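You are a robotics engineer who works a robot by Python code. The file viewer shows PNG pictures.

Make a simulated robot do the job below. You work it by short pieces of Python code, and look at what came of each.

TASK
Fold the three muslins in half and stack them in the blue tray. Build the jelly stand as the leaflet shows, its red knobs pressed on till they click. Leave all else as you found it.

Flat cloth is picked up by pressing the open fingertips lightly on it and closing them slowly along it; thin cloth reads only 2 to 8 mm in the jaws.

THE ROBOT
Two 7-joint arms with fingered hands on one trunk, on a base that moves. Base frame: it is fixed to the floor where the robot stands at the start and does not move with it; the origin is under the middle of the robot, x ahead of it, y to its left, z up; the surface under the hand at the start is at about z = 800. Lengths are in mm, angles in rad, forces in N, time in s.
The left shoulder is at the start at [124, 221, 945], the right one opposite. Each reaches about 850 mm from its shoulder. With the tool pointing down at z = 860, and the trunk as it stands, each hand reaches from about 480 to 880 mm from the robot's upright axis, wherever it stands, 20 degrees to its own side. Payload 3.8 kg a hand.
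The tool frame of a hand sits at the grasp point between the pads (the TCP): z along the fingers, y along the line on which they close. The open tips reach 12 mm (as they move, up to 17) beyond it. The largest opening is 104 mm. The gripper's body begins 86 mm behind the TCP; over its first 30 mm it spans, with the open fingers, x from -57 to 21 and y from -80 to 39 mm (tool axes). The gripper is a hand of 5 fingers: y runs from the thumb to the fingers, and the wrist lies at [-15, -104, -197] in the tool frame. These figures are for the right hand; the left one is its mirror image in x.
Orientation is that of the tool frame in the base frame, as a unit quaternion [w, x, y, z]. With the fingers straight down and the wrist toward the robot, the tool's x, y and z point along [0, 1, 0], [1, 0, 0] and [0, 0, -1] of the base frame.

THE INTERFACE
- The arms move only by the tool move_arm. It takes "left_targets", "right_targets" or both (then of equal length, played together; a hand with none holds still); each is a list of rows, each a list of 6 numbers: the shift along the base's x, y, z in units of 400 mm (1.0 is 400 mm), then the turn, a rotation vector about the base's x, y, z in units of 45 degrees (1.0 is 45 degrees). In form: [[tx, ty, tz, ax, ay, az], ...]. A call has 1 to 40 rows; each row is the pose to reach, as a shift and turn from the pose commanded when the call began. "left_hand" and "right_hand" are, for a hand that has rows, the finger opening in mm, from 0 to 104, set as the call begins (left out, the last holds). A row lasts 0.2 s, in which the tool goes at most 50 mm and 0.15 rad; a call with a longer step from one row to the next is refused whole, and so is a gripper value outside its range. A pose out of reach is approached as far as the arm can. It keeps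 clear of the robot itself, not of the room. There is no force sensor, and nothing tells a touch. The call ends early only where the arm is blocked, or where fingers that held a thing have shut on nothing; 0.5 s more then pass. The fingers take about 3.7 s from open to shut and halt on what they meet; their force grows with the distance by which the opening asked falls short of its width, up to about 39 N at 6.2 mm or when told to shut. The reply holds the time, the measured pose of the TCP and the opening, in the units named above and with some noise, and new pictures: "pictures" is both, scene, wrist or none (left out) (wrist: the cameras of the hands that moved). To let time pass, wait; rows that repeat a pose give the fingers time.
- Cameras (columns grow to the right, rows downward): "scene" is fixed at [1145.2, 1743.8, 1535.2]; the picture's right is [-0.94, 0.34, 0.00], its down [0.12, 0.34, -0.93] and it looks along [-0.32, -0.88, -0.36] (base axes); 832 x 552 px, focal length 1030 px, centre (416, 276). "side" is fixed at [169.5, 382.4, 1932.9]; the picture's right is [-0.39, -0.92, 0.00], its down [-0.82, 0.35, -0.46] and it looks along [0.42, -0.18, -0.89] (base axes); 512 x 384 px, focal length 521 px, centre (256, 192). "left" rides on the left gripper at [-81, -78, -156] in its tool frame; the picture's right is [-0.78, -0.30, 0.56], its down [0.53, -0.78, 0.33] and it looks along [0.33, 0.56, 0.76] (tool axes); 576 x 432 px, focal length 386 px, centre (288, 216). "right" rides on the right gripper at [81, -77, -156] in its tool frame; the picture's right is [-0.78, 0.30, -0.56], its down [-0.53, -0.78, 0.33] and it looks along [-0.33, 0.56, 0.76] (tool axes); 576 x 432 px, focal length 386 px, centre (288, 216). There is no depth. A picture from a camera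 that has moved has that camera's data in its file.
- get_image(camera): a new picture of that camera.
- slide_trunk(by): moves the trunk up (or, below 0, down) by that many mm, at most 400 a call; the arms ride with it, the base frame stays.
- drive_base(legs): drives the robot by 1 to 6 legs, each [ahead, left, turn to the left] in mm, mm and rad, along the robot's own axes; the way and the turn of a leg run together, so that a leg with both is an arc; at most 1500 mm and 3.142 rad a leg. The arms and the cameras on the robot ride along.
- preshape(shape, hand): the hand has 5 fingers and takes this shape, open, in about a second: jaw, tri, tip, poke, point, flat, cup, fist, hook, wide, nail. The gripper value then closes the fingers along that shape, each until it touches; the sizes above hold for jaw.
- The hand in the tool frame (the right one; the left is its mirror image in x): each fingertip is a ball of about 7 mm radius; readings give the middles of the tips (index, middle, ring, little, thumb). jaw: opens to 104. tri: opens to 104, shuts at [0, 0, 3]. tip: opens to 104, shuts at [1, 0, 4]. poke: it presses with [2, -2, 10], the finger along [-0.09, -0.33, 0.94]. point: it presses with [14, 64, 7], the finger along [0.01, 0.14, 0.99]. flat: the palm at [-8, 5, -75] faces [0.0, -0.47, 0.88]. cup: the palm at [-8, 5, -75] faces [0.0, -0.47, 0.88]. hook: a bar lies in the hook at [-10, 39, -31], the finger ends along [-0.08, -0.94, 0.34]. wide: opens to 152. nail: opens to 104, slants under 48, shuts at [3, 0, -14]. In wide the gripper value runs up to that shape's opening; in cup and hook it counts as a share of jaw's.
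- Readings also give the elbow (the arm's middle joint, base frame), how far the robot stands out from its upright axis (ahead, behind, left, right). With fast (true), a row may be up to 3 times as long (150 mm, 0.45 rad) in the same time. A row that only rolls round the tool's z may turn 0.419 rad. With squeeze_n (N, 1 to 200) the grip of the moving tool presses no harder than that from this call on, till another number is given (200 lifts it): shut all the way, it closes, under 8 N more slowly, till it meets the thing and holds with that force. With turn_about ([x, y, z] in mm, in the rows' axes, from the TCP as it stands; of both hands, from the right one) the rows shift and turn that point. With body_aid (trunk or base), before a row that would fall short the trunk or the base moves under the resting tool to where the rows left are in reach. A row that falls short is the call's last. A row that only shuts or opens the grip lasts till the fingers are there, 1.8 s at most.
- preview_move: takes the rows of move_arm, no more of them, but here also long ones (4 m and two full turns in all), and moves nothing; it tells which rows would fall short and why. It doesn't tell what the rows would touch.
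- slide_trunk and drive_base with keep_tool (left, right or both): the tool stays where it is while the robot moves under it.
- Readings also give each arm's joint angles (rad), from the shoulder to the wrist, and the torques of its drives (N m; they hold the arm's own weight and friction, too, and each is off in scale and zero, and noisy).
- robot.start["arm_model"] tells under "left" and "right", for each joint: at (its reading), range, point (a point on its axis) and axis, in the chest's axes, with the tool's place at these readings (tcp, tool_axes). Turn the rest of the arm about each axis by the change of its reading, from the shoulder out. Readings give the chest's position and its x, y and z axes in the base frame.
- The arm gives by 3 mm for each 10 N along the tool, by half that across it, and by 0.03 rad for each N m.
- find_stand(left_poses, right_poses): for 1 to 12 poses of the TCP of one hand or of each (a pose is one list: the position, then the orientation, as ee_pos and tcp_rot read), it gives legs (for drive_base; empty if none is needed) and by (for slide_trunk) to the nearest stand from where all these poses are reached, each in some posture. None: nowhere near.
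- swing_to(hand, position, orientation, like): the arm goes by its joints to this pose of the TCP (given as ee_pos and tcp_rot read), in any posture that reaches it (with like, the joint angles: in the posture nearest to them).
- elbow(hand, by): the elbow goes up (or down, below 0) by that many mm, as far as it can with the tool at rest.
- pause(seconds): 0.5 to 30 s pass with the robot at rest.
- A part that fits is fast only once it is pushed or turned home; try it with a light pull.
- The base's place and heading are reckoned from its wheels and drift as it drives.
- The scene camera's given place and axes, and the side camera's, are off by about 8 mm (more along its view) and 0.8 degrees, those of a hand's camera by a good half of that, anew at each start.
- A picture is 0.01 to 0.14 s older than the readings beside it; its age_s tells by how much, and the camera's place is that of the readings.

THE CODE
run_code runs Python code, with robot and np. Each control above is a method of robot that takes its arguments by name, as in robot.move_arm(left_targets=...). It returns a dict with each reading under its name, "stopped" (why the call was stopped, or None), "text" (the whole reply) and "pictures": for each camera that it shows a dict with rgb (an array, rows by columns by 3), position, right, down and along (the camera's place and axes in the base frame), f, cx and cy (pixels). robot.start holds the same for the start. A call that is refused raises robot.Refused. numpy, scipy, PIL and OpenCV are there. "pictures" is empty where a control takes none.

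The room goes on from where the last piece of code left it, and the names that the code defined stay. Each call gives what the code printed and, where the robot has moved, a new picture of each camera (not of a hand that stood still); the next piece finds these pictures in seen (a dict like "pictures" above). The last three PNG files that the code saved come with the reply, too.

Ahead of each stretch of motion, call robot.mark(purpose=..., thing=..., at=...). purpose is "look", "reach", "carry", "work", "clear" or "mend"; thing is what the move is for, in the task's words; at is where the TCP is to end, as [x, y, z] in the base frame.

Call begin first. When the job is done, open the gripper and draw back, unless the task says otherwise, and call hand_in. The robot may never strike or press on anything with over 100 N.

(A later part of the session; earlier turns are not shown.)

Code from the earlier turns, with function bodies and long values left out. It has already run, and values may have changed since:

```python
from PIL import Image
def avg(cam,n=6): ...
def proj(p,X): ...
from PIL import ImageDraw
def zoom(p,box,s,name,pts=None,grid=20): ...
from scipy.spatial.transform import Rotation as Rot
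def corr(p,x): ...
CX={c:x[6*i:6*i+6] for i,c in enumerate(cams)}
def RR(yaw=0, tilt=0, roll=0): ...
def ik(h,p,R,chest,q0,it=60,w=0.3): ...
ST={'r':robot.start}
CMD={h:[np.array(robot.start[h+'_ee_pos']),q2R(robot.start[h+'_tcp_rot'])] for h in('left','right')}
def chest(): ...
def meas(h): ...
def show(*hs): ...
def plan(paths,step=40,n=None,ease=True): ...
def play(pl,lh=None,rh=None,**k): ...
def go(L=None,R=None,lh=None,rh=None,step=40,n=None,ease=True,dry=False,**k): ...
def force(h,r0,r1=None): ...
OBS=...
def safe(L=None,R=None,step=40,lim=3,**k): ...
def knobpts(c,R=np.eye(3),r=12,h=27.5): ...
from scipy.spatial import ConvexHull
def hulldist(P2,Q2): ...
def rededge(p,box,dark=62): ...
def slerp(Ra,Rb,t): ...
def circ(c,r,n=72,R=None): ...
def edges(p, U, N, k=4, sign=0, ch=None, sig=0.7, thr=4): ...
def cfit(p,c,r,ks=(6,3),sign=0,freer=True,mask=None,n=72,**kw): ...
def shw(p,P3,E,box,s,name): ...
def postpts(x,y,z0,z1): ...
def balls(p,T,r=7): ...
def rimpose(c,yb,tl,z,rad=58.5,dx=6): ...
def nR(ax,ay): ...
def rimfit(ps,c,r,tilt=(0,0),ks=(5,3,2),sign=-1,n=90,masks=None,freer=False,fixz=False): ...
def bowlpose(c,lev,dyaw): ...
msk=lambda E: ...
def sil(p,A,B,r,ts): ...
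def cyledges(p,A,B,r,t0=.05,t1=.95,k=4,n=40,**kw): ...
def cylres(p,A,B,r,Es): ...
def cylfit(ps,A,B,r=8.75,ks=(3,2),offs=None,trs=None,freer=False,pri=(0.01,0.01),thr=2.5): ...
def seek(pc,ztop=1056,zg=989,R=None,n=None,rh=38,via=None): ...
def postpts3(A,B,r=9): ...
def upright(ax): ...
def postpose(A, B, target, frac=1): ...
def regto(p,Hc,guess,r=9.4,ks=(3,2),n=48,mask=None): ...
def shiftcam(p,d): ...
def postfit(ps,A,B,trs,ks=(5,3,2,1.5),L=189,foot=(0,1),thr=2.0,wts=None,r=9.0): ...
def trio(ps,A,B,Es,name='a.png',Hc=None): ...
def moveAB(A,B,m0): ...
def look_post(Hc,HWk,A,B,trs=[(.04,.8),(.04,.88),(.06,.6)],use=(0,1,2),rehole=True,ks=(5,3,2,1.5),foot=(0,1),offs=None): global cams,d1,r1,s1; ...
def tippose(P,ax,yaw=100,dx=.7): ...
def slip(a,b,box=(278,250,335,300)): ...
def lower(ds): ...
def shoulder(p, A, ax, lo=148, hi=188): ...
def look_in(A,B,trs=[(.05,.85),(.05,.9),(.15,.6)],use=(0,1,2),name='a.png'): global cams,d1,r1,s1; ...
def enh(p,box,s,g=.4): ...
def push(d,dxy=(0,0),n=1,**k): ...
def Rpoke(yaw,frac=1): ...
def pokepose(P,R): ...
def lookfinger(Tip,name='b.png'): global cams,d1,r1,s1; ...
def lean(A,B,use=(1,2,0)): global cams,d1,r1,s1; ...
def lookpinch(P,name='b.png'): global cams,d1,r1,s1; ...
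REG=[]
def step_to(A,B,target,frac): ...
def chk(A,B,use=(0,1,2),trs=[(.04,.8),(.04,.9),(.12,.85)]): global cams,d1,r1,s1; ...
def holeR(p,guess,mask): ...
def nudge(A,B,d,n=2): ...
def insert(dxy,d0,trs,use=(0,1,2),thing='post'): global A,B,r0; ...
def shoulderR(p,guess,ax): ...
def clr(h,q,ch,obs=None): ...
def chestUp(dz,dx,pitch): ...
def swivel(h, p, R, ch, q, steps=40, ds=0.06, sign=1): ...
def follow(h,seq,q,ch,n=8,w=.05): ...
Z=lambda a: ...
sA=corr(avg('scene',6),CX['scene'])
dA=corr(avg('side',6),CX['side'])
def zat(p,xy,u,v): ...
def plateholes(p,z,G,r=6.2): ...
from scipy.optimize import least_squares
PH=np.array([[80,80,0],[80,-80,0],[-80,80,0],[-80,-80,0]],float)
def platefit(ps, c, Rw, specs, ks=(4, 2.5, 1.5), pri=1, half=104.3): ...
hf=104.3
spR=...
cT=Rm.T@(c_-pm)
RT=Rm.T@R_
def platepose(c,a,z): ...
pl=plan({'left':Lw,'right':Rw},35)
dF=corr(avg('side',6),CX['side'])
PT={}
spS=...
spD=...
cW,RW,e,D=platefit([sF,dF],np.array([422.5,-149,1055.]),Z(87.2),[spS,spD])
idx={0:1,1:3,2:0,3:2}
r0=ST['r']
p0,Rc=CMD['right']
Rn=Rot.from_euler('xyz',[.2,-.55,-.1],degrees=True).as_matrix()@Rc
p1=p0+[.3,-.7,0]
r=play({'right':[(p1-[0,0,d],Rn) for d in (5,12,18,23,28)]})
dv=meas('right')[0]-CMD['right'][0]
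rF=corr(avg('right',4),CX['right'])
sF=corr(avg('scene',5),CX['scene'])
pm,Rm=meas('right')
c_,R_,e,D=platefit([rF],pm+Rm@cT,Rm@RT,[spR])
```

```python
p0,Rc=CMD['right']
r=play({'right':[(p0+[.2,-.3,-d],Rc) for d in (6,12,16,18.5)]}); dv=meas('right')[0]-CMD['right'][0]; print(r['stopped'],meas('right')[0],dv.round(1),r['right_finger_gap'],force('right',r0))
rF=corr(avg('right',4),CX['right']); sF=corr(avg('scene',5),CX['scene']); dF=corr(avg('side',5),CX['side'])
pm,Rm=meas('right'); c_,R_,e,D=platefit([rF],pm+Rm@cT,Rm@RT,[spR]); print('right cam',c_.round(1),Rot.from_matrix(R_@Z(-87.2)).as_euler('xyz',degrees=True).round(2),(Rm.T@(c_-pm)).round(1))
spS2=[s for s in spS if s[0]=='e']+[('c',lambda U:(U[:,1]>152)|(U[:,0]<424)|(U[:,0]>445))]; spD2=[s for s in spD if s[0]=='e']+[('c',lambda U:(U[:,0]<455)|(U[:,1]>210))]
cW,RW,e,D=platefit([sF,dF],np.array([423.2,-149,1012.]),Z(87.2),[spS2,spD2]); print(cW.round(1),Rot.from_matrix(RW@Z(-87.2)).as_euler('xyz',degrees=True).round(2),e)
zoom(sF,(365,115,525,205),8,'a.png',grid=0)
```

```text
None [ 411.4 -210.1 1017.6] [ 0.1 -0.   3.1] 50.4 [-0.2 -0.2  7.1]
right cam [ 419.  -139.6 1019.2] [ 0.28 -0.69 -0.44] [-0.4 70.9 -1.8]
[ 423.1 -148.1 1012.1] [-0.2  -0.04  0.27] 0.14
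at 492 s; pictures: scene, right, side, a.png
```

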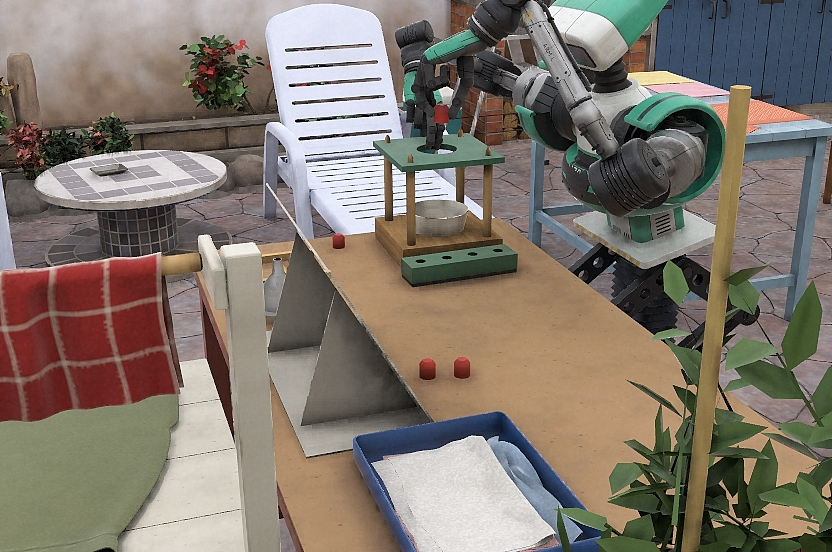

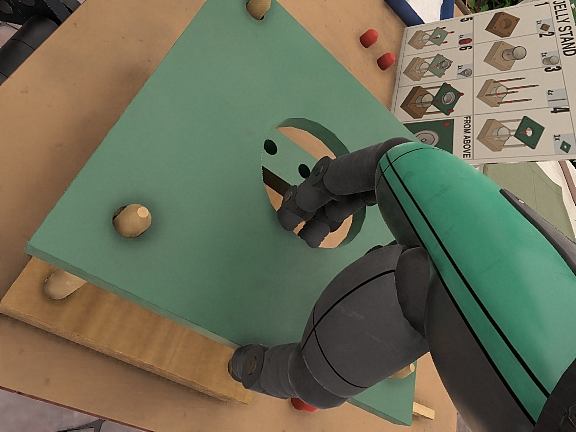

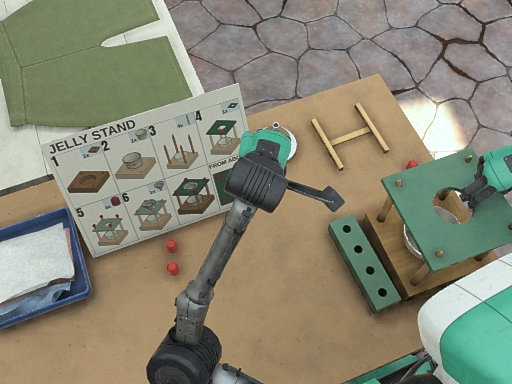

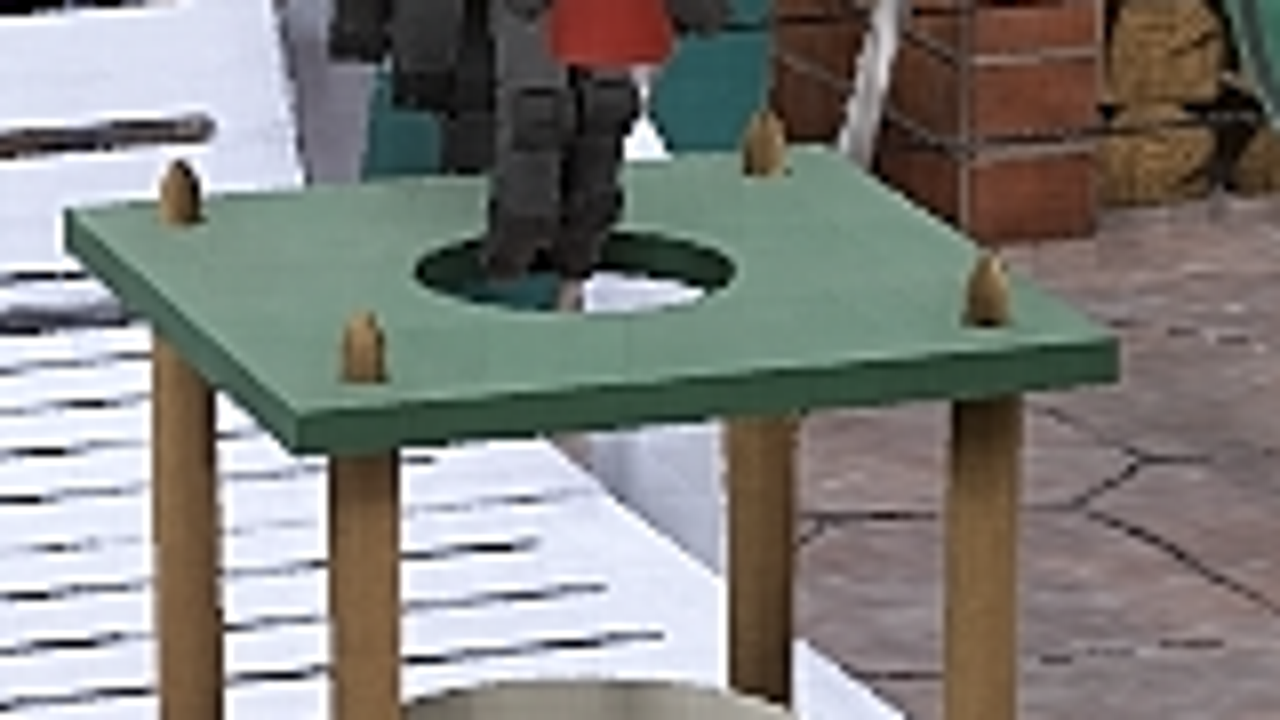

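```python
lF=corr(avg('left',5),CX['left'])
zoom(lF,(240,220,360,345),7,'a.png',grid=10)
zoom(sF,(415,90,465,135),16,'b.png',grid=10)
```

```text
at 492 s; pictures: a.png, b.png
```

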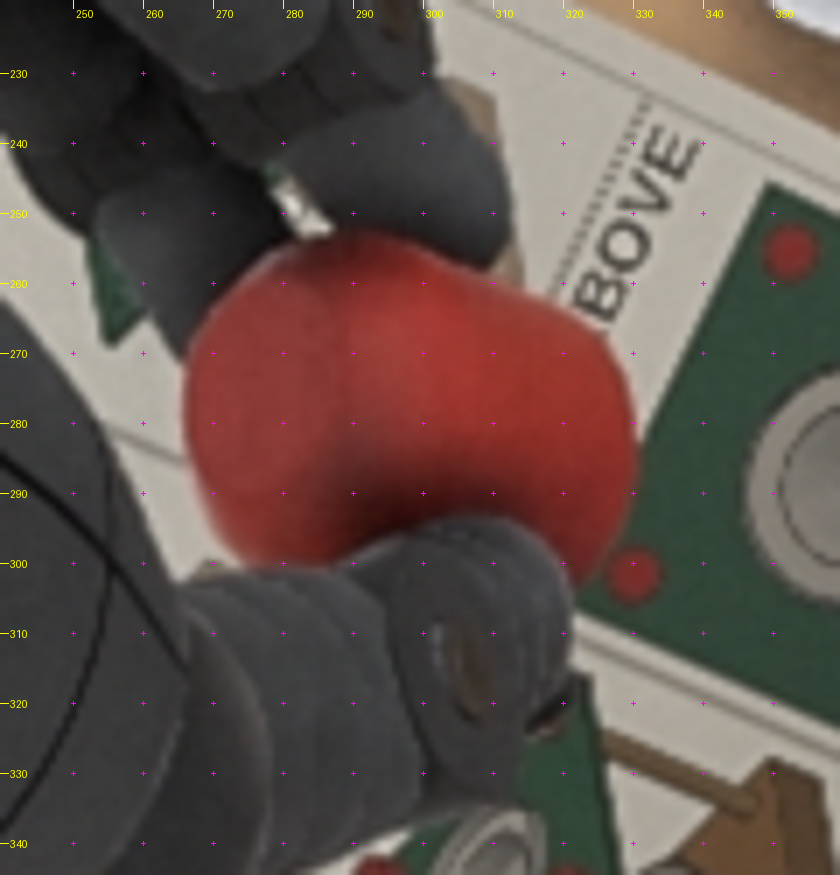

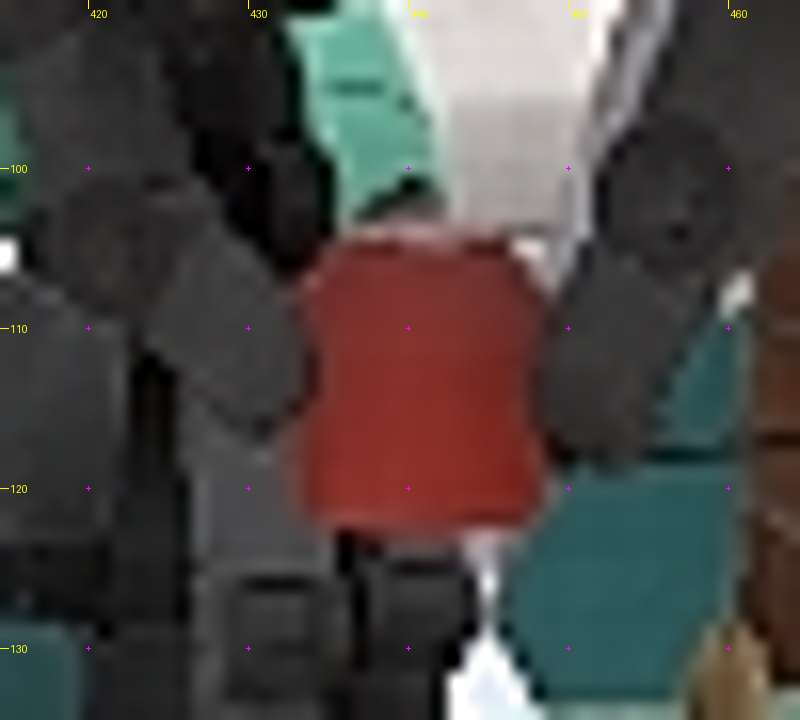

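```python
def kfit(ps,c,tilt=(0,0),free=(),r=12.3,h=27.5,name='a.png',masks=None,pt=1.0):
    # c: centre of the knob's bottom; cameras listed in free get their own picture shift
    Es=[];boxes=[]
    for i,p in enumerate(ps):
        U=proj(p,knobpts(c,nR(-tilt[1],tilt[0]))); m=14 if p['f']<400 else 13
        H_,W_=p['rgb'].shape[:2]; box=np.r_[np.maximum(U.min(0)-m,0),np.minimum(U.max(0)+m,[W_,H_])].astype(int); E=rededge(p,box); E=E[::max(1,len(E)//90)]
        if masks and masks[i]: E=E[masks[i](E)]
        Es.append(E); boxes.append(box)
    x0=np.r_[c,tilt,np.zeros(2*len(free))]
    for j,i in enumerate(free):
        U=proj(ps[i],knobpts(c)); x0[5+2*j:7+2*j]=(Es[i].min(0)+Es[i].max(0))/2-(U.min(0)+U.max(0))/2
    def UU(x,i):
        U=proj(ps[i],knobpts(x[:3],nR(-x[4],x[3]),r,h))
        if i in free: j=list(free).index(i); U=U+x[5+2*j:7+2*j]
        return U
    def f(x): return np.concatenate([hulldist(UU(x,i),Es[i]) for i in range(len(ps))]+[(x[:3]-c)*.1,(x[3:5]-tilt)*3*pt])
    x=x0
    for fs_ in (1.5,.6,.3): s=least_squares(f,x,loss='cauchy',f_scale=fs_,x_scale=np.r_[1,1,1,.03,.03,np.ones(len(x0)-5)]); x=s.x
    ims=[]
    for i,p in enumerate(ps):
        b=boxes[i]; sc_=520/(b[3]-b[1]); im=Image.fromarray(p['rgb']).crop(tuple(b)).resize((int((b[2]-b[0])*sc_),520),Image.BICUBIC); d=ImageDraw.Draw(im)
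        for U,col in((UU(x,i),(0,255,255)),(Es[i],(255,255,0))):
            for u,v in (U-b[:2]+.5)*sc_: d.ellipse([u-1,v-1,u+1,v+1],fill=col)
        ims.append(im)
    o=Image.new('RGB',(sum(i.width for i in ims),520)); w=0
    for im in ims: o.paste(im,(w,0)); w+=im.width
    if name: o.save(name)
    return x,round(float(np.median(np.abs(s.fun))),2)
print(nR(0,.1)@[0,0,1],nR(-.1,0)@[0,0,1])
pm,Rm=meas('left')
x,e=kfit([lF,sF],pm+Rm@[0,-1.5,18],free=(1,)); print(x.round(3),np.degrees(x[3:5]).round(1),e)
axk=nR(-x[4],x[3])@[0,0,1]; print(Rm.T@(x[:3]-pm),Rm.T@axk)
```

```text
[0.09983342 0.         0.99500417] [0.         0.09983342 0.99500417]
[ 5.515170e+02  2.010110e+02  1.147184e+03  6.600000e-02  7.000000e-03
  3.194000e+00 -1.997000e+00] [3.8 0.4] 0.24
[ 1.8596402   2.85660891 28.73540685] [ 0.15030278  0.13508079 -0.97936829]
at 492 s; pictures: a.png
```

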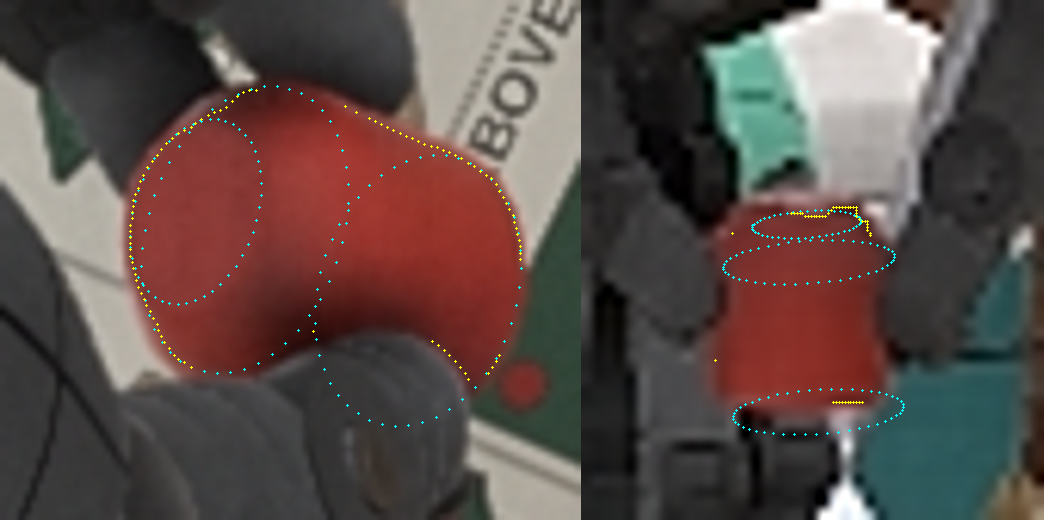

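```python
def hullUN(U,n=80):
    H=ConvexHull(U); V=U[H.vertices]; V=np.vstack([V,V[:1]]); s=np.r_[0,np.cumsum(np.linalg.norm(np.diff(V,axis=0),axis=1))]; t=np.linspace(0,s[-1],n,endpoint=False)
    P=np.c_[np.interp(t,s,V[:,0]),np.interp(t,s,V[:,1])]; T=np.roll(P,-1,0)-np.roll(P,1,0); N=np.c_[T[:,1],-T[:,0]]; N/=np.linalg.norm(N,axis=1)[:,None]
    if ((P-P.mean(0))*N).sum()<0: N=-N
    return P,N
def kfit(ps,c,tilt=(0,0),free={},r=12.1,h=27.5,name='a.png',masks=None,pt=1.0,pc=.1,freer=False,ks=(6,4,2.5,1.5)):
    # c: centre of the knob's bottom; cameras in free (index: first picture shift) get their own picture shift
    fr=list(free); x0=np.r_[c,tilt,r,h,np.ravel([free[i] for i in fr])]; x=x0.copy()
    def UU(x,i):
        U=proj(ps[i],knobpts(x[:3],nR(-x[4],x[3]),x[5],x[6]))
        if i in fr: j=fr.index(i); U=U+x[7+2*j:9+2*j]
        return U
    for k in ks:
        Es=[]
        for i,p in enumerate(ps):
            U,N=hullUN(UU(x,i),90 if p['f']<400 else 50); E,ok=edges(p,U,N,k if p['f']<400 else .5*k+.6,-1,ch=[1,-1,0],thr=5,sig=.6)
            if masks and masks[i]: ok&=masks[i](E)
            Es.append(E[ok])
        def f(y): return np.concatenate([hulldist(UU(y,i),Es[i]) for i in range(len(ps))]+[(y[:3]-x0[:3])*pc,(y[3:5]-x0[3:5])*3*pt,(y[5:7]-x0[5:7])*(.2 if freer else 20)])
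        s=least_squares(f,x,loss='cauchy',f_scale=max(.25,k/6),x_scale=np.r_[1,1,1,.03,.03,np.ones(len(x0)-5)]); x=s.x
    ims=[]
    for i,p in enumerate(ps):
        U=UU(x,i); m=14 if p['f']<400 else 12; b=np.r_[U.min(0)-m,U.max(0)+m].astype(int); sc_=520/(b[3]-b[1]); im=Image.fromarray(p['rgb']).crop(tuple(b)).resize((int((b[2]-b[0])*sc_),520),Image.BICUBIC); d=ImageDraw.Draw(im)
        for V,col in((U,(0,255,255)),(Es[i],(255,255,0))):
            for u,v in (V-b[:2]+.5)*sc_: d.ellipse([u-1,v-1,u+1,v+1],fill=col)
        ims.append(im)
    o=Image.new('RGB',(sum(i.width for i in ims),520)); w=0
    for im in ims: o.paste(im,(w,0)); w+=im.width
    if name: o.save(name)
    return x,round(float(np.median(np.abs(s.fun))),2)
np.set_printoptions(suppress=True)
c0=pm+Rm@[0,-1.5,18]; U=proj(sF,knobpts(c0)); sh=np.array([441,113.5])-(U.min(0)+U.max(0))/2
mL=lambda E:~((E[:,1]>292)&(E[:,0]>283)&(E[:,0]<322))
mS=lambda E:~((E[:,1]>108)&(E[:,1]<116.5))
x,e=kfit([lF,sF],c0,free={1:sh},masks=[mL,mS],freer=True,pc=.5); print(x.round(2),np.degrees(x[3:5]).round(1),e)
axk=nR(-x[4],x[3])@[0,0,1]; print(Rm.T@(x[:3]-pm),Rm.T@axk, ST['r']['left_fingertips'])
```

```text
[ 545.64  200.18 1155.03    0.     -0.01   12.5    26.79   -1.64    1.42] [ 0.  -0.4] 0.15
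[-1.49778573 -0.58032543 20.15598842] [ 0.10084005  0.09236754 -0.99060563] [[-8.5, 12.8, 3.7], [7.6, 13.9, 3.5], [25.1, -3.9, -66.6], [36.9, -6.2, -71.0], [-0.7, -18.1, 2.8]]
at 492 s; pictures: a.png
```

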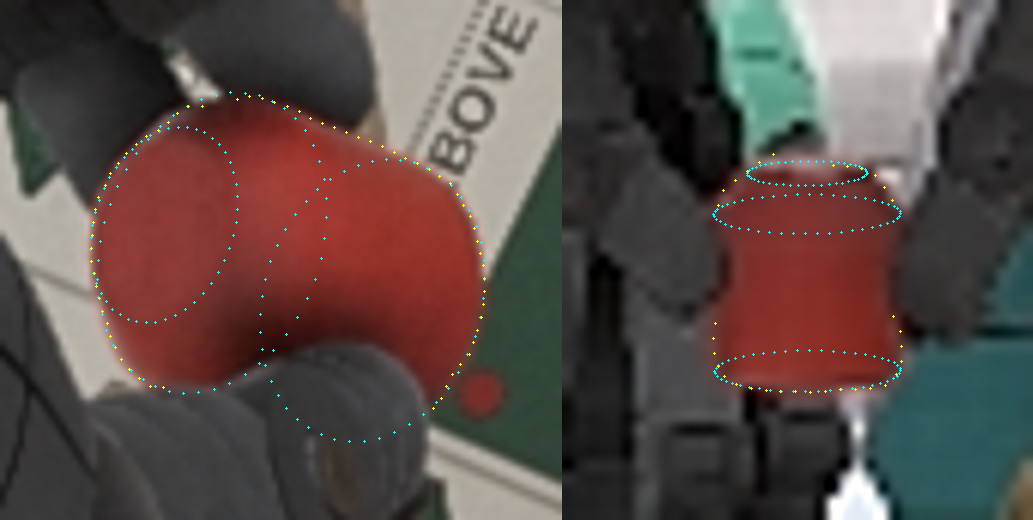

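```python
kT={'left':np.array([-1.5,-.6,20.2])}; Rk3=Rm.copy()
SCr=np.array([419,-138.5,0]); g=np.linspace(-100,100,9); gp=np.array([[a,b,0] for a in g for b in g])@Z(-2.7).T+SCr+[0,0,1012]
OBS['plate']=(gp,8)
TEN={k:np.r_[SCr[:2]+(Z(-2.6)@PH[i])[:2],1034] for k,i in((0,0),(1,1),(2,2),(3,3))}; print(TEN)
p0,Rc=CMD['right']; k4=np.array([608,-218.5,804]); Rk4=RR(108,0,-3)
Rw=[(np.r_[p0[:2],1058],Rc),(np.array([500,-222,1078.]),slerp(Rc,Rk4,.45)),(np.array([600,-222,1030.]),slerp(Rc,Rk4,.9)),(np.r_[k4[:2],868],Rk4)]
RL=Z(-10)@Rk3; pL=TEN[0]+[0,0,13]-RL@kT['left']; pl_,Rl=CMD['left']
Lw=[(pl_+(pL-pl_)*np.array([t,t,tz]),slerp(Rl,RL,t)) for t,tz in ((.08,.03),(.45,.3),(.8,.65),(1,1))]
pl=plan({'left':Lw,'right':Rw}); print(len(pl['left'])); 
for p,R in pl['right']: print(p.round())
print(safe(Lw,Rw))
follow('right',[(np.r_[k4[:2],868],Rk4),(np.r_[k4[:2],822],Rk4)],ik('right',np.r_[k4[:2],868],Rk4,chest(),np.array(ST['r']['right_joint angles']),it=60,w=.02)[0],chest())
```

```text
{0: array([ 502.54668463,  -62.21139347, 1034.        ]), 1: array([ 495.28860653, -222.04668463, 1034.        ]), 2: array([ 342.71139347,  -54.95331537, 1034.        ]), 3: array([ 335.45331537, -214.78860653, 1034.        ])}
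13
[ 411. -210. 1031.]
[ 411. -210. 1057.]
[ 428. -213. 1069.]
[ 468. -220. 1076.]
[ 507. -222. 1078.]
[ 549. -222. 1067.]
[ 587. -222. 1047.]
[ 601. -222. 1025.]
[ 604. -222.  997.]
[ 606. -221.  962.]
[ 607. -220.  920.]
[ 608. -219.  885.]
[ 608. -218.  868.]
clear {('right', 'posts'): (68, 'palm_i', 10), ('right', 'plate'): (50, 'palm_i', 10)} ikerr {'left': np.float64(0.0), 'right': np.float64(0.0)} {'left': array([ 1.95,  0.38, -1.17,  1.88,  1.3 , -1.45,  0.65]), 'right': array([ 1.77,  0.88, -1.55,  1.23,  2.2 , -1.5 , -1.57])}
True
[ 608. -218.  822.] 0.0 [ 1.7   0.87 -1.58  1.22  2.19 -1.43 -1.63] 0.58 [ 328. -402. 1052.] (57, 'cam', 'plate')
at 492 s; pictures: scene, side
```

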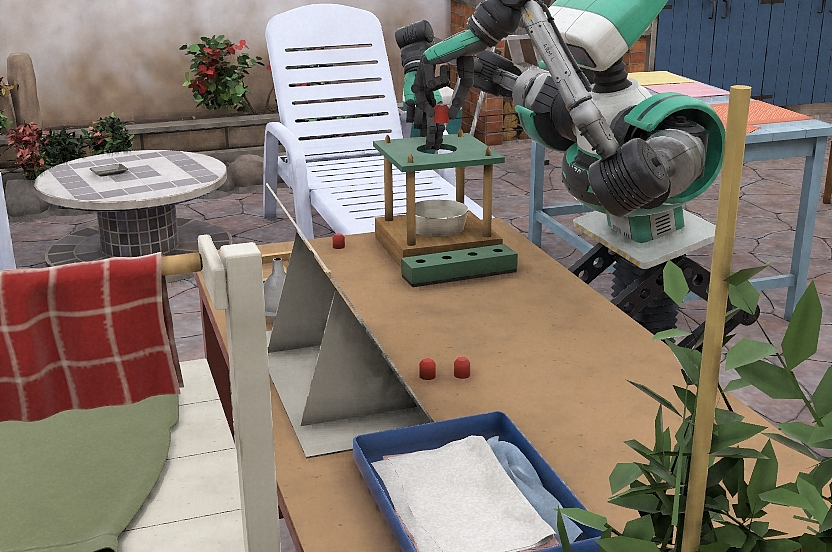

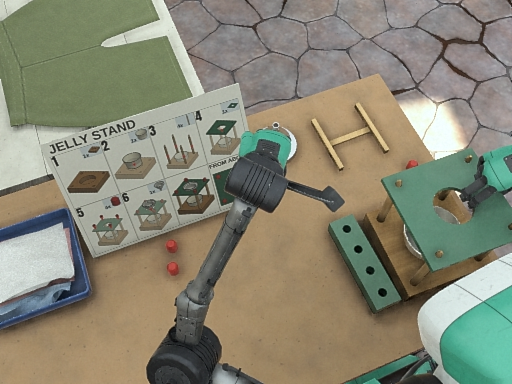

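```python
robot.mark(purpose='clear',thing='green plate',at=[411,-210,1058])
r=play({'right':[(p0+[0,0,d],Rc) for d in (2,3,3,3)]},rh=82); print(r['right_finger_gap'],r['right_fingertips'][0],r['right_fingertips'][4])
if r['right_fingertips'][0][1]-r['right_fingertips'][4][1]>84:
    r=go(R=[(np.r_[p0[:2],1058],Rc)],n=2)
    Lw=Lw[1:]; Rw=Rw[1:]
    robot.mark(purpose='carry',thing='red knob',at=list(pL))
    r=go(L=Lw,R=Rw,rh=44); show('left','right')
    rG=corr(avg('right',4),CX['right']); lG=corr(avg('left',5),CX['left']); sG=corr(avg('scene',6),CX['scene']); dG=corr(avg('side',5),CX['side'])
```

```text
84.4 [9.0, 48.4, 4.9] [0.0, -49.9, 3.0]
left [ 500.6  -62.3 1068. ] ypr [-47.6   5.2   6.2] gap 16.2 dev [-0.7 -0.5  0.8] q [1.778, 0.291, -1.0, 1.892, 1.166, -1.602, 0.602] tq [11.26, 0.11, 11.1, 0.09, -0.78, 0.43, 0.1] elbow [401.9, 304.0, 1081.9]
right [ 608.  -219.   868.4] ypr [107.7   0.2  -2.9] gap 42.8 dev [ 0.  -0.5  0.4] q [1.868, 0.88, -1.696, 1.237, 2.285, -1.454, -1.597] tq [15.01, 0.59, 7.41, -0.04, 0.72, -0.07, -0.17] elbow [327.0, -405.0, 1083.1]
base [39.7, 20.1, 0.001] chest [77.7, 21.3, 1082.1] t 497.4
at 497 s; pictures: scene, right, left, side
```

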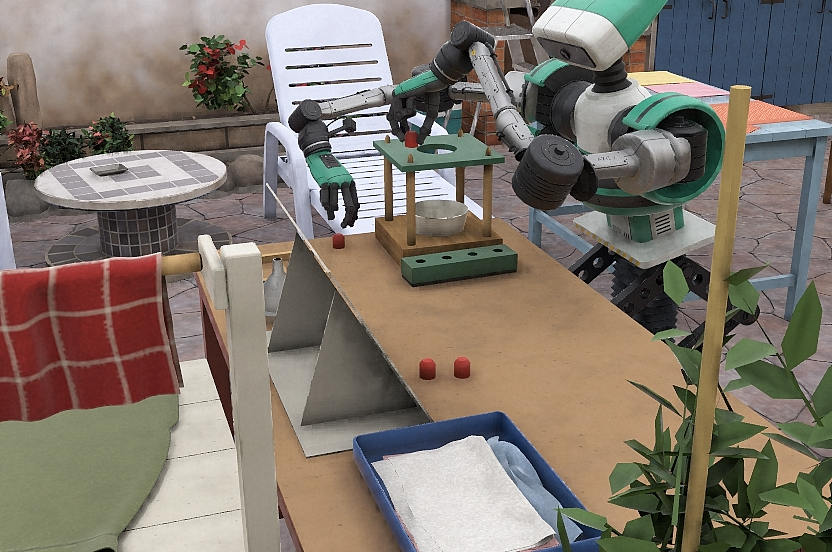

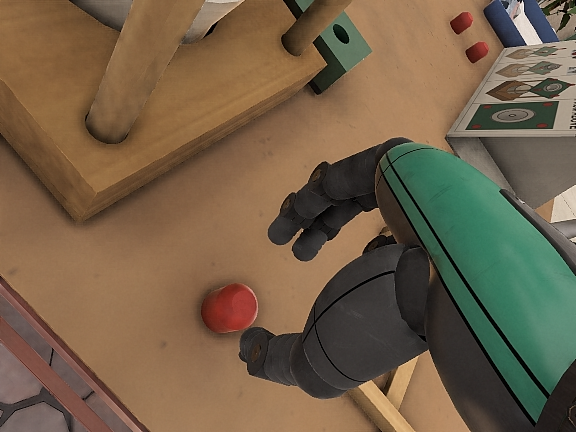

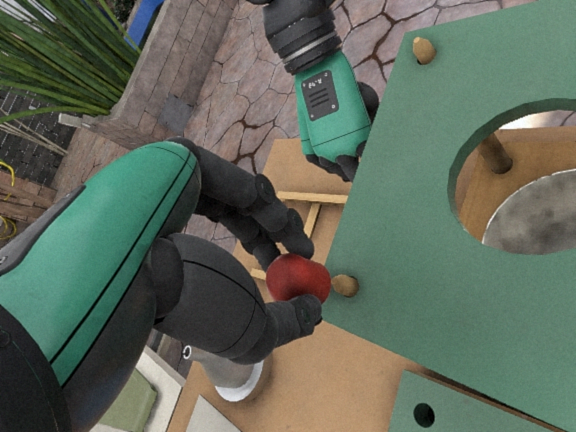

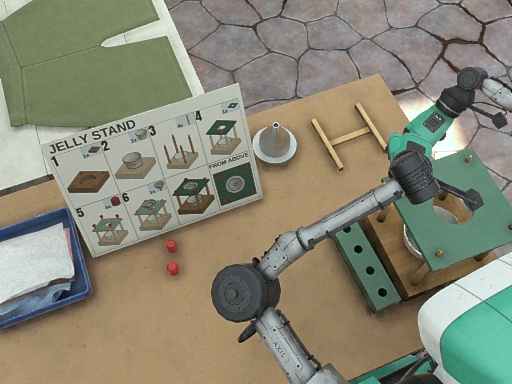

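```python
zoom(lG,(255,235,375,335),8,'b.png',grid=10)
zoom(sG,(392,120,432,175),16,'c.png',grid=10)
# plate in the left camera (plate axes = stand axes, yaw -2.6)
spL=[('c',None),('e',[hf,60,0],[hf,-100,0]),('e',[100,-hf,0],[30,-hf,0]),('e',[85,hf,0],[-60,hf,0])]
cL,RLp,e,D=platefit([lG],np.array([419,-138.5,1018.]),Z(-2.6),[spL],ks=(9,6,4,2.5,1.5)); print(cL.round(1),Rot.from_matrix(RLp).as_euler('xyz',degrees=True).round(2),e)
T0=cL+RLp@PH[0]; print('tenon foot',T0.round(1),'tip px',proj(lG,T0+[0,0,16]).round(1),'other',proj(lG,cL+RLp@PH[1]+[0,0,16]).round(1))
zoom(lG,(200,0,576,432),2,'a.png',pts=np.vstack([E for p,E in D]+[proj(lG,circ(T0,6.3,16)),proj(lG,circ(T0+[0,0,16],2,8))]),grid=0)
```

```text
[ 421.5 -145.  1011.2] [ 0.18  0.18 -2.89] 0.15
tenon foot [ 505.5  -69.2 1011.2] tip px [333.  280.9] other [415.1  40.5]
at 497 s; pictures: b.png, c.png, a.png
```

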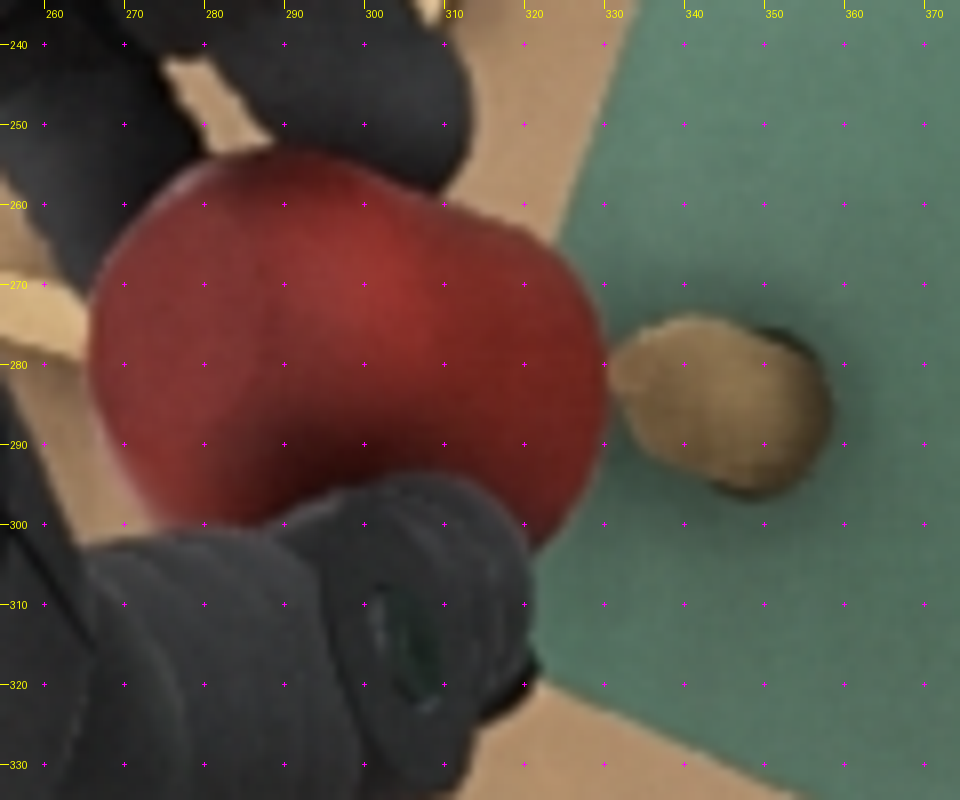

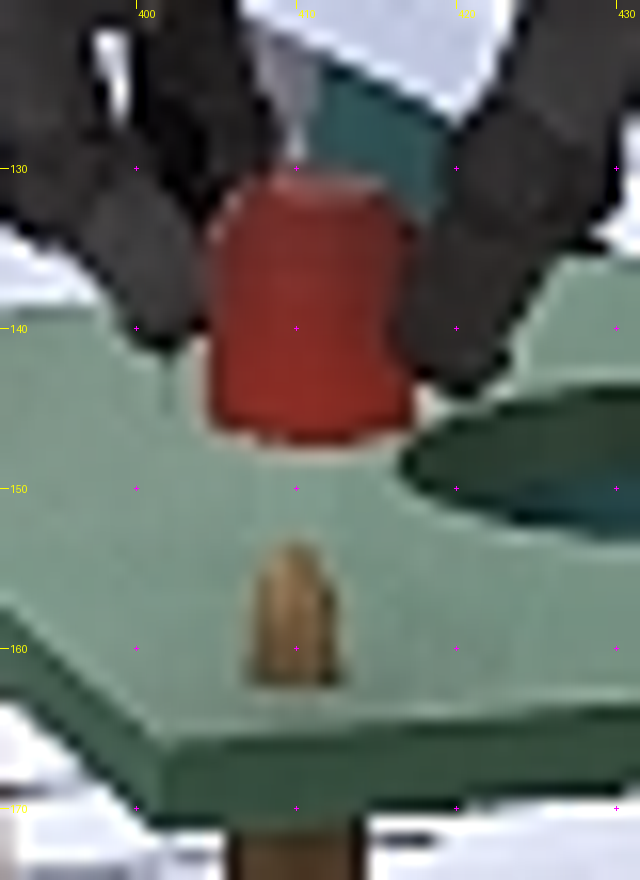

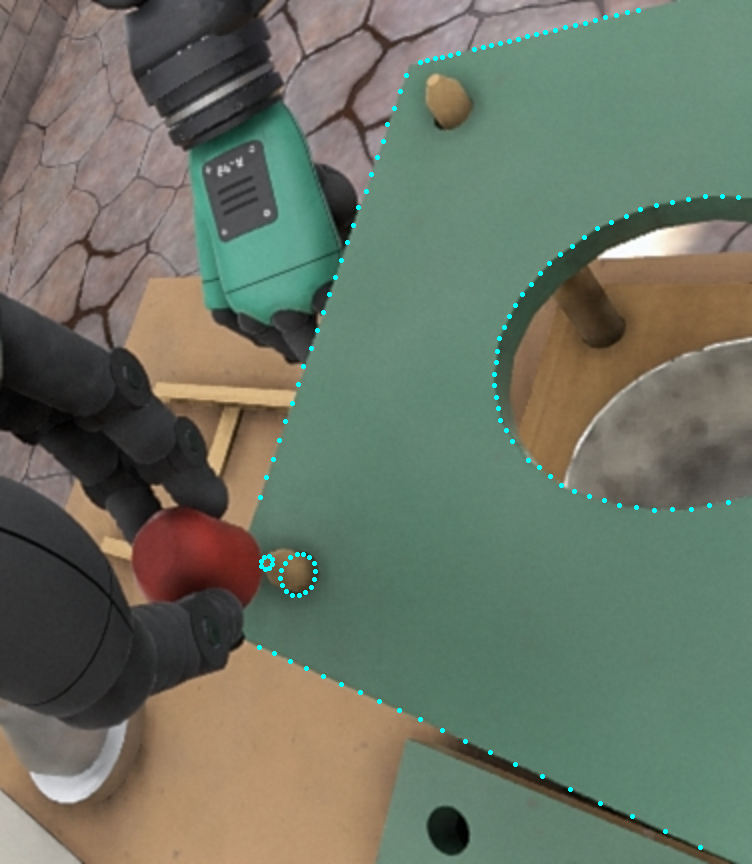

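```python
mL=lambda E:~((E[:,1]>292)&(E[:,0]>283)&(E[:,0]<322))
pm,Rm=meas('left'); c0=pm+Rm@kT['left']; U=proj(sG,knobpts(c0)); sh=np.array([411,139])-(U.min(0)+U.max(0))/2
x,e=kfit([lG,sG],c0,free={1:sh},masks=[mL,lambda E:~((E[:,0]>414)&(E[:,1]>134)&(E[:,1]<144))],r=12.5,h=27,pc=.3); print(x.round(2),np.degrees(x[3:5]).round(1),e)
K=x[:3]; Kpx=proj(sG,K)+x[7:9]; print(Kpx, K-T0)
x4,e=kfit([rG],np.array([608,-218.5,805.]),r=12.5,h=27,pt=30,pc=.02,name='b.png',ks=(9,6,4,2.5,1.5)); print('k4',x4.round(1),e)
for z in (802,805,808): print(z,(rG['position']+(x4[:3]-rG['position'])*(z-rG['position'][2])/(x4[2]-rG['position'][2])).round(1))
xs,e=kfit([sG,dA],np.array([610.6,-230,798.]),r=12.5,h=27,pt=30,pc=.02,name='c.png'); print('k4 W',xs.round(1),e)
p0,R=meas('right'); T=np.array(ST['r']['right_fingertips'])@R.T+p0
```

```text
[ 502.92  -62.49 1046.99   -0.      0.01   12.5    27.     -1.9     0.54] [-0.1  0.7] 0.13
[411.2007275  145.40955715] [-2.55557315  6.69316263 35.78770181]
k4 [ 608.8 -224.1  811.7   -0.1   -0.1   12.5   27. ] 0.12
802 [ 611.6 -219.6  802. ]
805 [ 610.7 -221.   805. ]
808 [ 609.8 -222.4  808. ]
k4 W [ 612.  -230.6  799.5   -0.     0.    12.5   27. ] 0.13
at 497 s; pictures: a.png, b.png, c.png
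```

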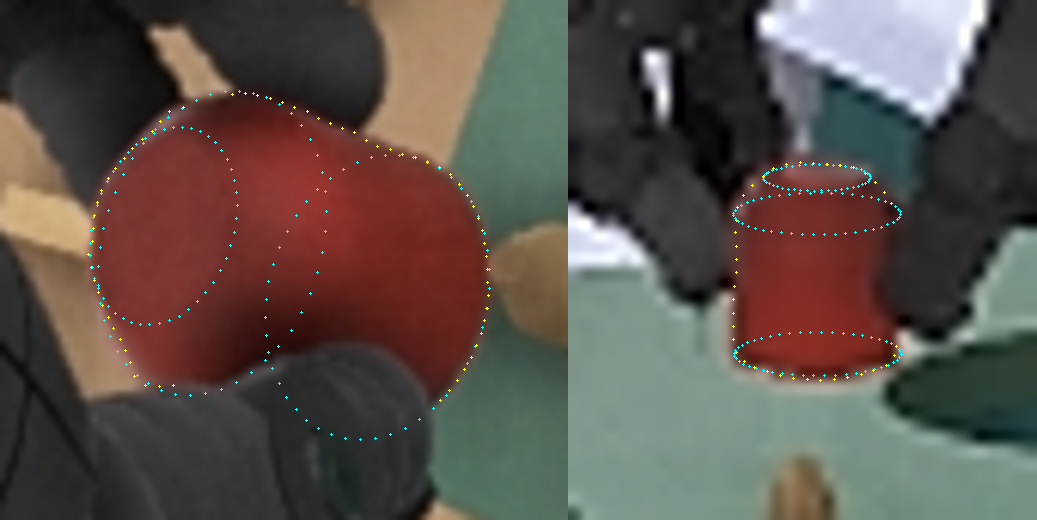

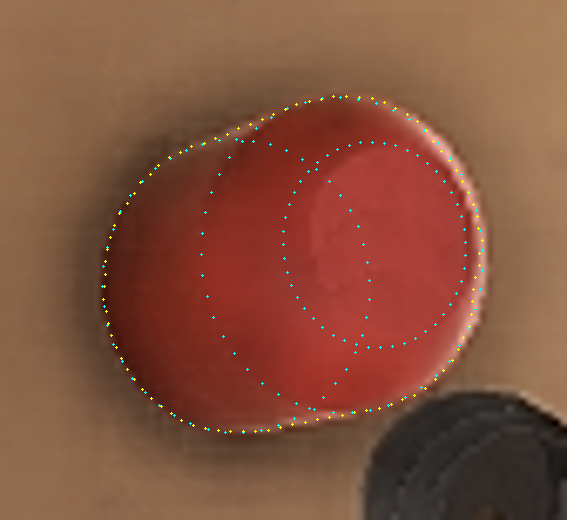

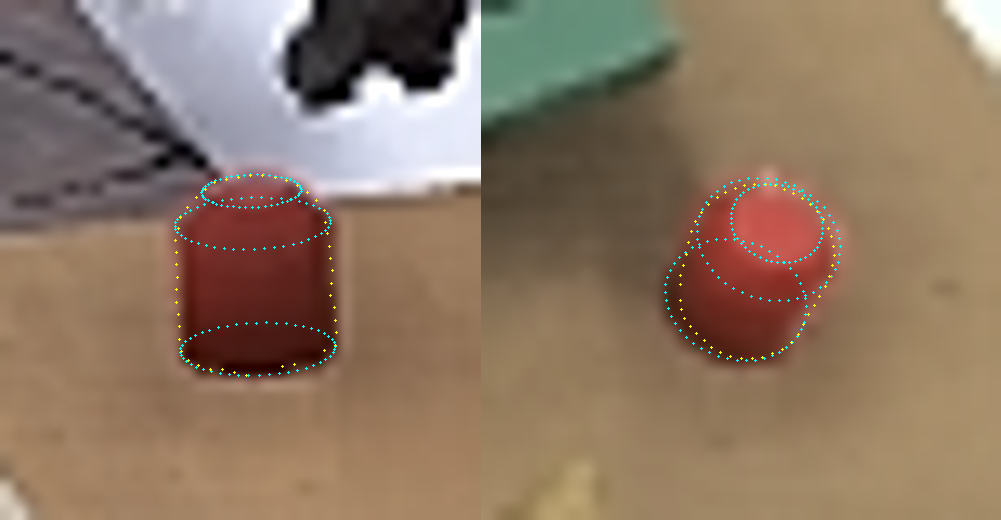

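```python
pl_,Rl=CMD['left']; pL=pl_+[.6,-6.6,-13.5]
k4=np.array([610.3,-221.7,806.5]); pk=k4+[0,0,20.3]-Rk4@[0,-1,0]
robot.mark(purpose='reach',thing='red knob',at=list(pk))
r=go(L=[(pl_+[.5,-5,-6],Rl),(pL,Rl)],R=[(pk+[0,0,22],Rk4),(pk,Rk4)],n=5); show('left','right')
def lookL(k,box=None):
    global lG,sG,cL,RLp,T0
    lG=corr(avg('left',5),CX['left']); sG=corr(avg('scene',6),CX['scene'])
    cL,RLp,e,D=platefit([lG],cL,RLp,[spL],ks=(6,4,2.5,1.5)); T0=cL+RLp@PH[k]; print('plate',cL.round(1),Rot.from_matrix(RLp).as_euler('xyz',degrees=True).round(2),e,'tenon',T0.round(1))
    pm,Rm=meas('left'); K=pm+Rm@kT['left']; print('knob-tenon',(K-T0-[0,0,16]).round(1))
    a=shw(lG,[circ(T0,6.3,24),circ(T0+[0,0,16],2,8),circ(K,12.5,36)],None,(255,235,375,335),7,None)
    u,v=proj(sG,np.r_[PT[k][:2],1030]); b=Image.fromarray(sG['rgb']).crop((int(u)-20,int(v)-26,int(u)+20,int(v)+18)).resize((636,700),Image.BICUBIC)
    o=Image.new('RGB',(1476,700)); o.paste(a,(0,0)); o.paste(b,(840,0)); o.save('a.png')
kT['left']=np.array([-.3,.4,22.0])
pm,Rm=meas('left'); kT['left']=Rm.T@(np.array([502.92,-62.49,1046.99])+1.5*np.array([.55,-.03,-.83])-np.array([500.6,-62.3,1068.])); print(kT)
lookL(0)
rG=corr(avg('right',4),CX['right']); p0,R=meas('right'); T=np.array(ST['r']['right_fingertips'])@R.T+p0
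shw(rG,balls(rG,T[[0,1,4]])+[knobpts(k4)],None,(200,190,360,380),4,'b.png')
```

```text
left [ 501.2  -68.1 1054.2] ypr [-47.6   5.2   6.2] gap 16.2 dev [-0.7  0.3  0.5] q [1.756, 0.286, -1.023, 1.901, 1.136, -1.585, 0.613] tq [11.72, 0.03, 11.51, -0.07, -0.65, 0.37, 0.03] elbow [403.1, 301.9, 1074.9]
right [ 609.8 -220.9  827. ] ypr [107.7   0.1  -2.9] gap 42.8 dev [-0.2 -0.2  0.2] q [1.784, 0.866, -1.689, 1.21, 2.264, -1.405, -1.649] tq [14.96, 0.97, 7.17, -0.2, 0.73, -0.06, -0.21] elbow [330.2, -402.1, 1066.0]
base [39.7, 20.1, 0.001] chest [77.7, 21.4, 1082.1] t 498.9
{'left': array([-0.27069322,  0.2507147 , 22.47432184])}
plate [ 421.9 -145.3 1011.3] [ 0.16  0.19 -2.85] 0.17 tenon [ 505.7  -69.4 1011.2]
knob-tenon [-1.4  1.   4.7]
at 499 s; pictures: scene, right, left, side, a.png, b.png
```

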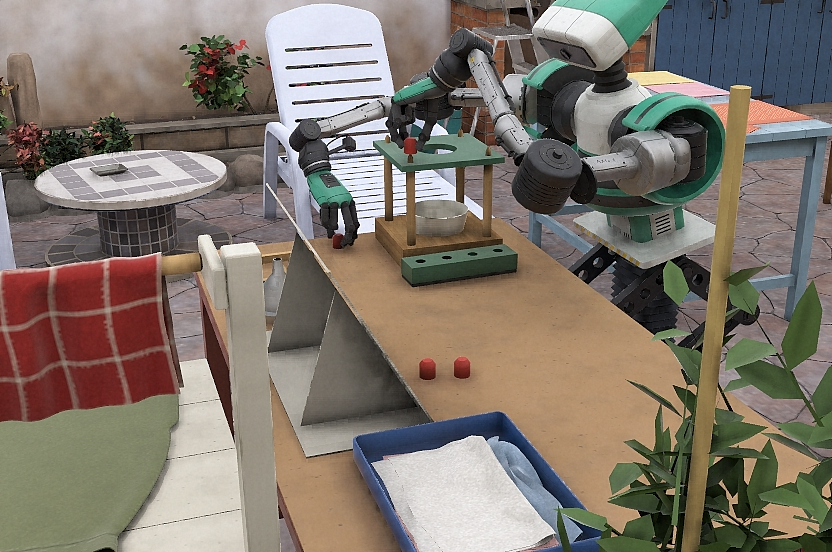

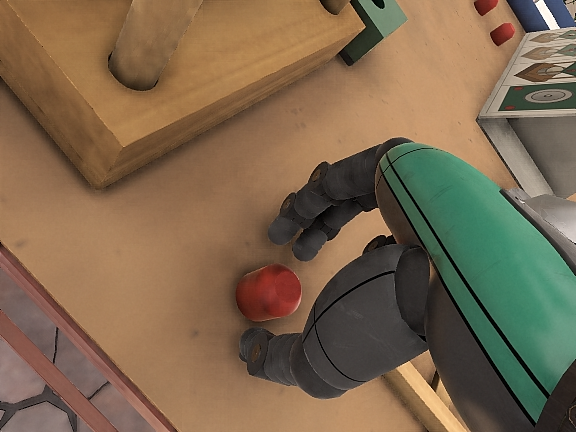

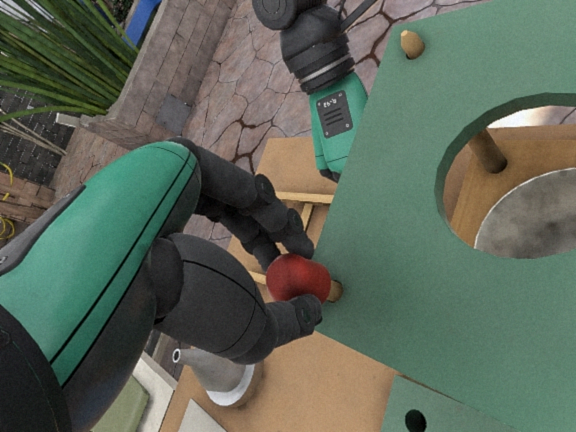

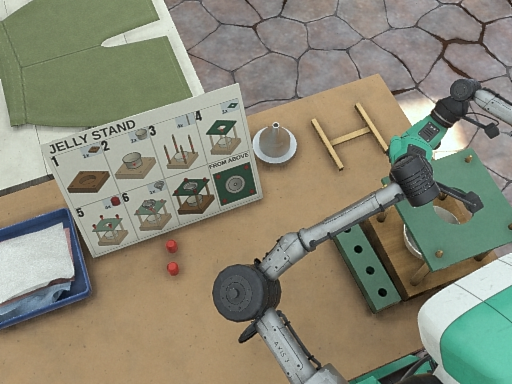

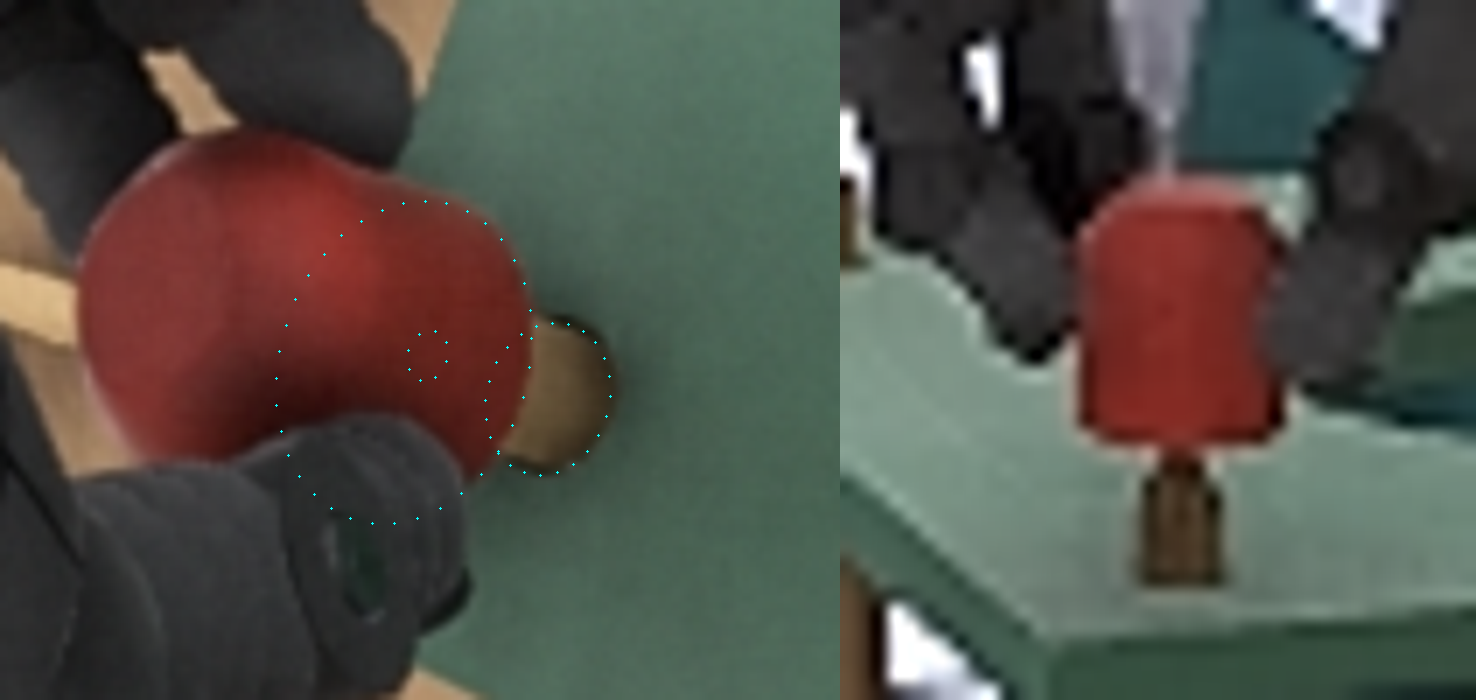

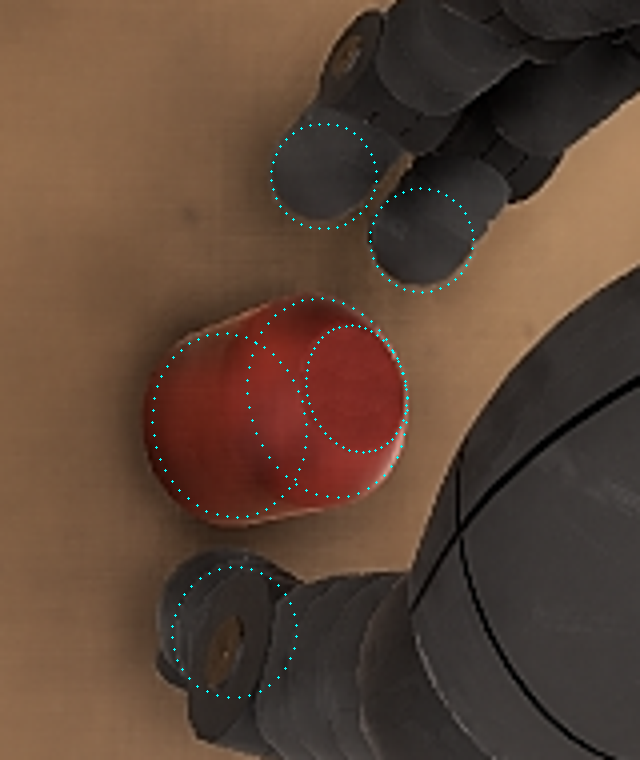

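```python
r0=ST['r']; pl_,Rl=CMD['left']; pr_,Rr=CMD['right']
robot.mark(purpose='work',thing='red knob',at=list(pl_-[0,0,20]))
lref=lG
r=play({'left':[(pl_+[.4,-.8,-d],Rl) for d in (1,3,6,9,12)],'right':[(pr_+[-.3,-.3,0],Rr)]*5},lh=0,rh=0,squeeze_n=22)
def rep(h):
    r=ST['r']; dv=meas(h)[0]-CMD[h][0]; print(r['stopped'],h,meas(h)[0],'dev',dv.round(1),'gap',r[h+'_finger_gap'],'F',force(h,r0),[r[h+'_fingertips'][i] for i in(0,1,4)]); return dv
rep('left'); rep('right'); lookL(0)
```

```text
None left [ 501.2  -69.8 1042.1] dev [-1.1 -0.6  0.4] gap 14.5 F [-1.   0.1  1.4] [[-10.0, 11.3, 2.2], [9.9, 13.8, 3.6], [-2.8, -15.6, 2.5]]
None right [ 609.9 -221.1  827.3] dev [ 0.2 -0.1  0.5] gap 17.4 F [ 0.3 -0.3  0.2] [[9.3, 14.4, 4.1], [-7.7, 15.0, 4.0], [-0.1, -19.5, 3.7]]
plate [ 422.6 -145.2 1010.5] [ 0.14  0.14 -2.95] 0.14 tenon [ 506.6  -69.5 1010.5]
knob-tenon [-2.3 -0.6 -6.7]
at 500 s; pictures: scene, right, left, side, a.png
```

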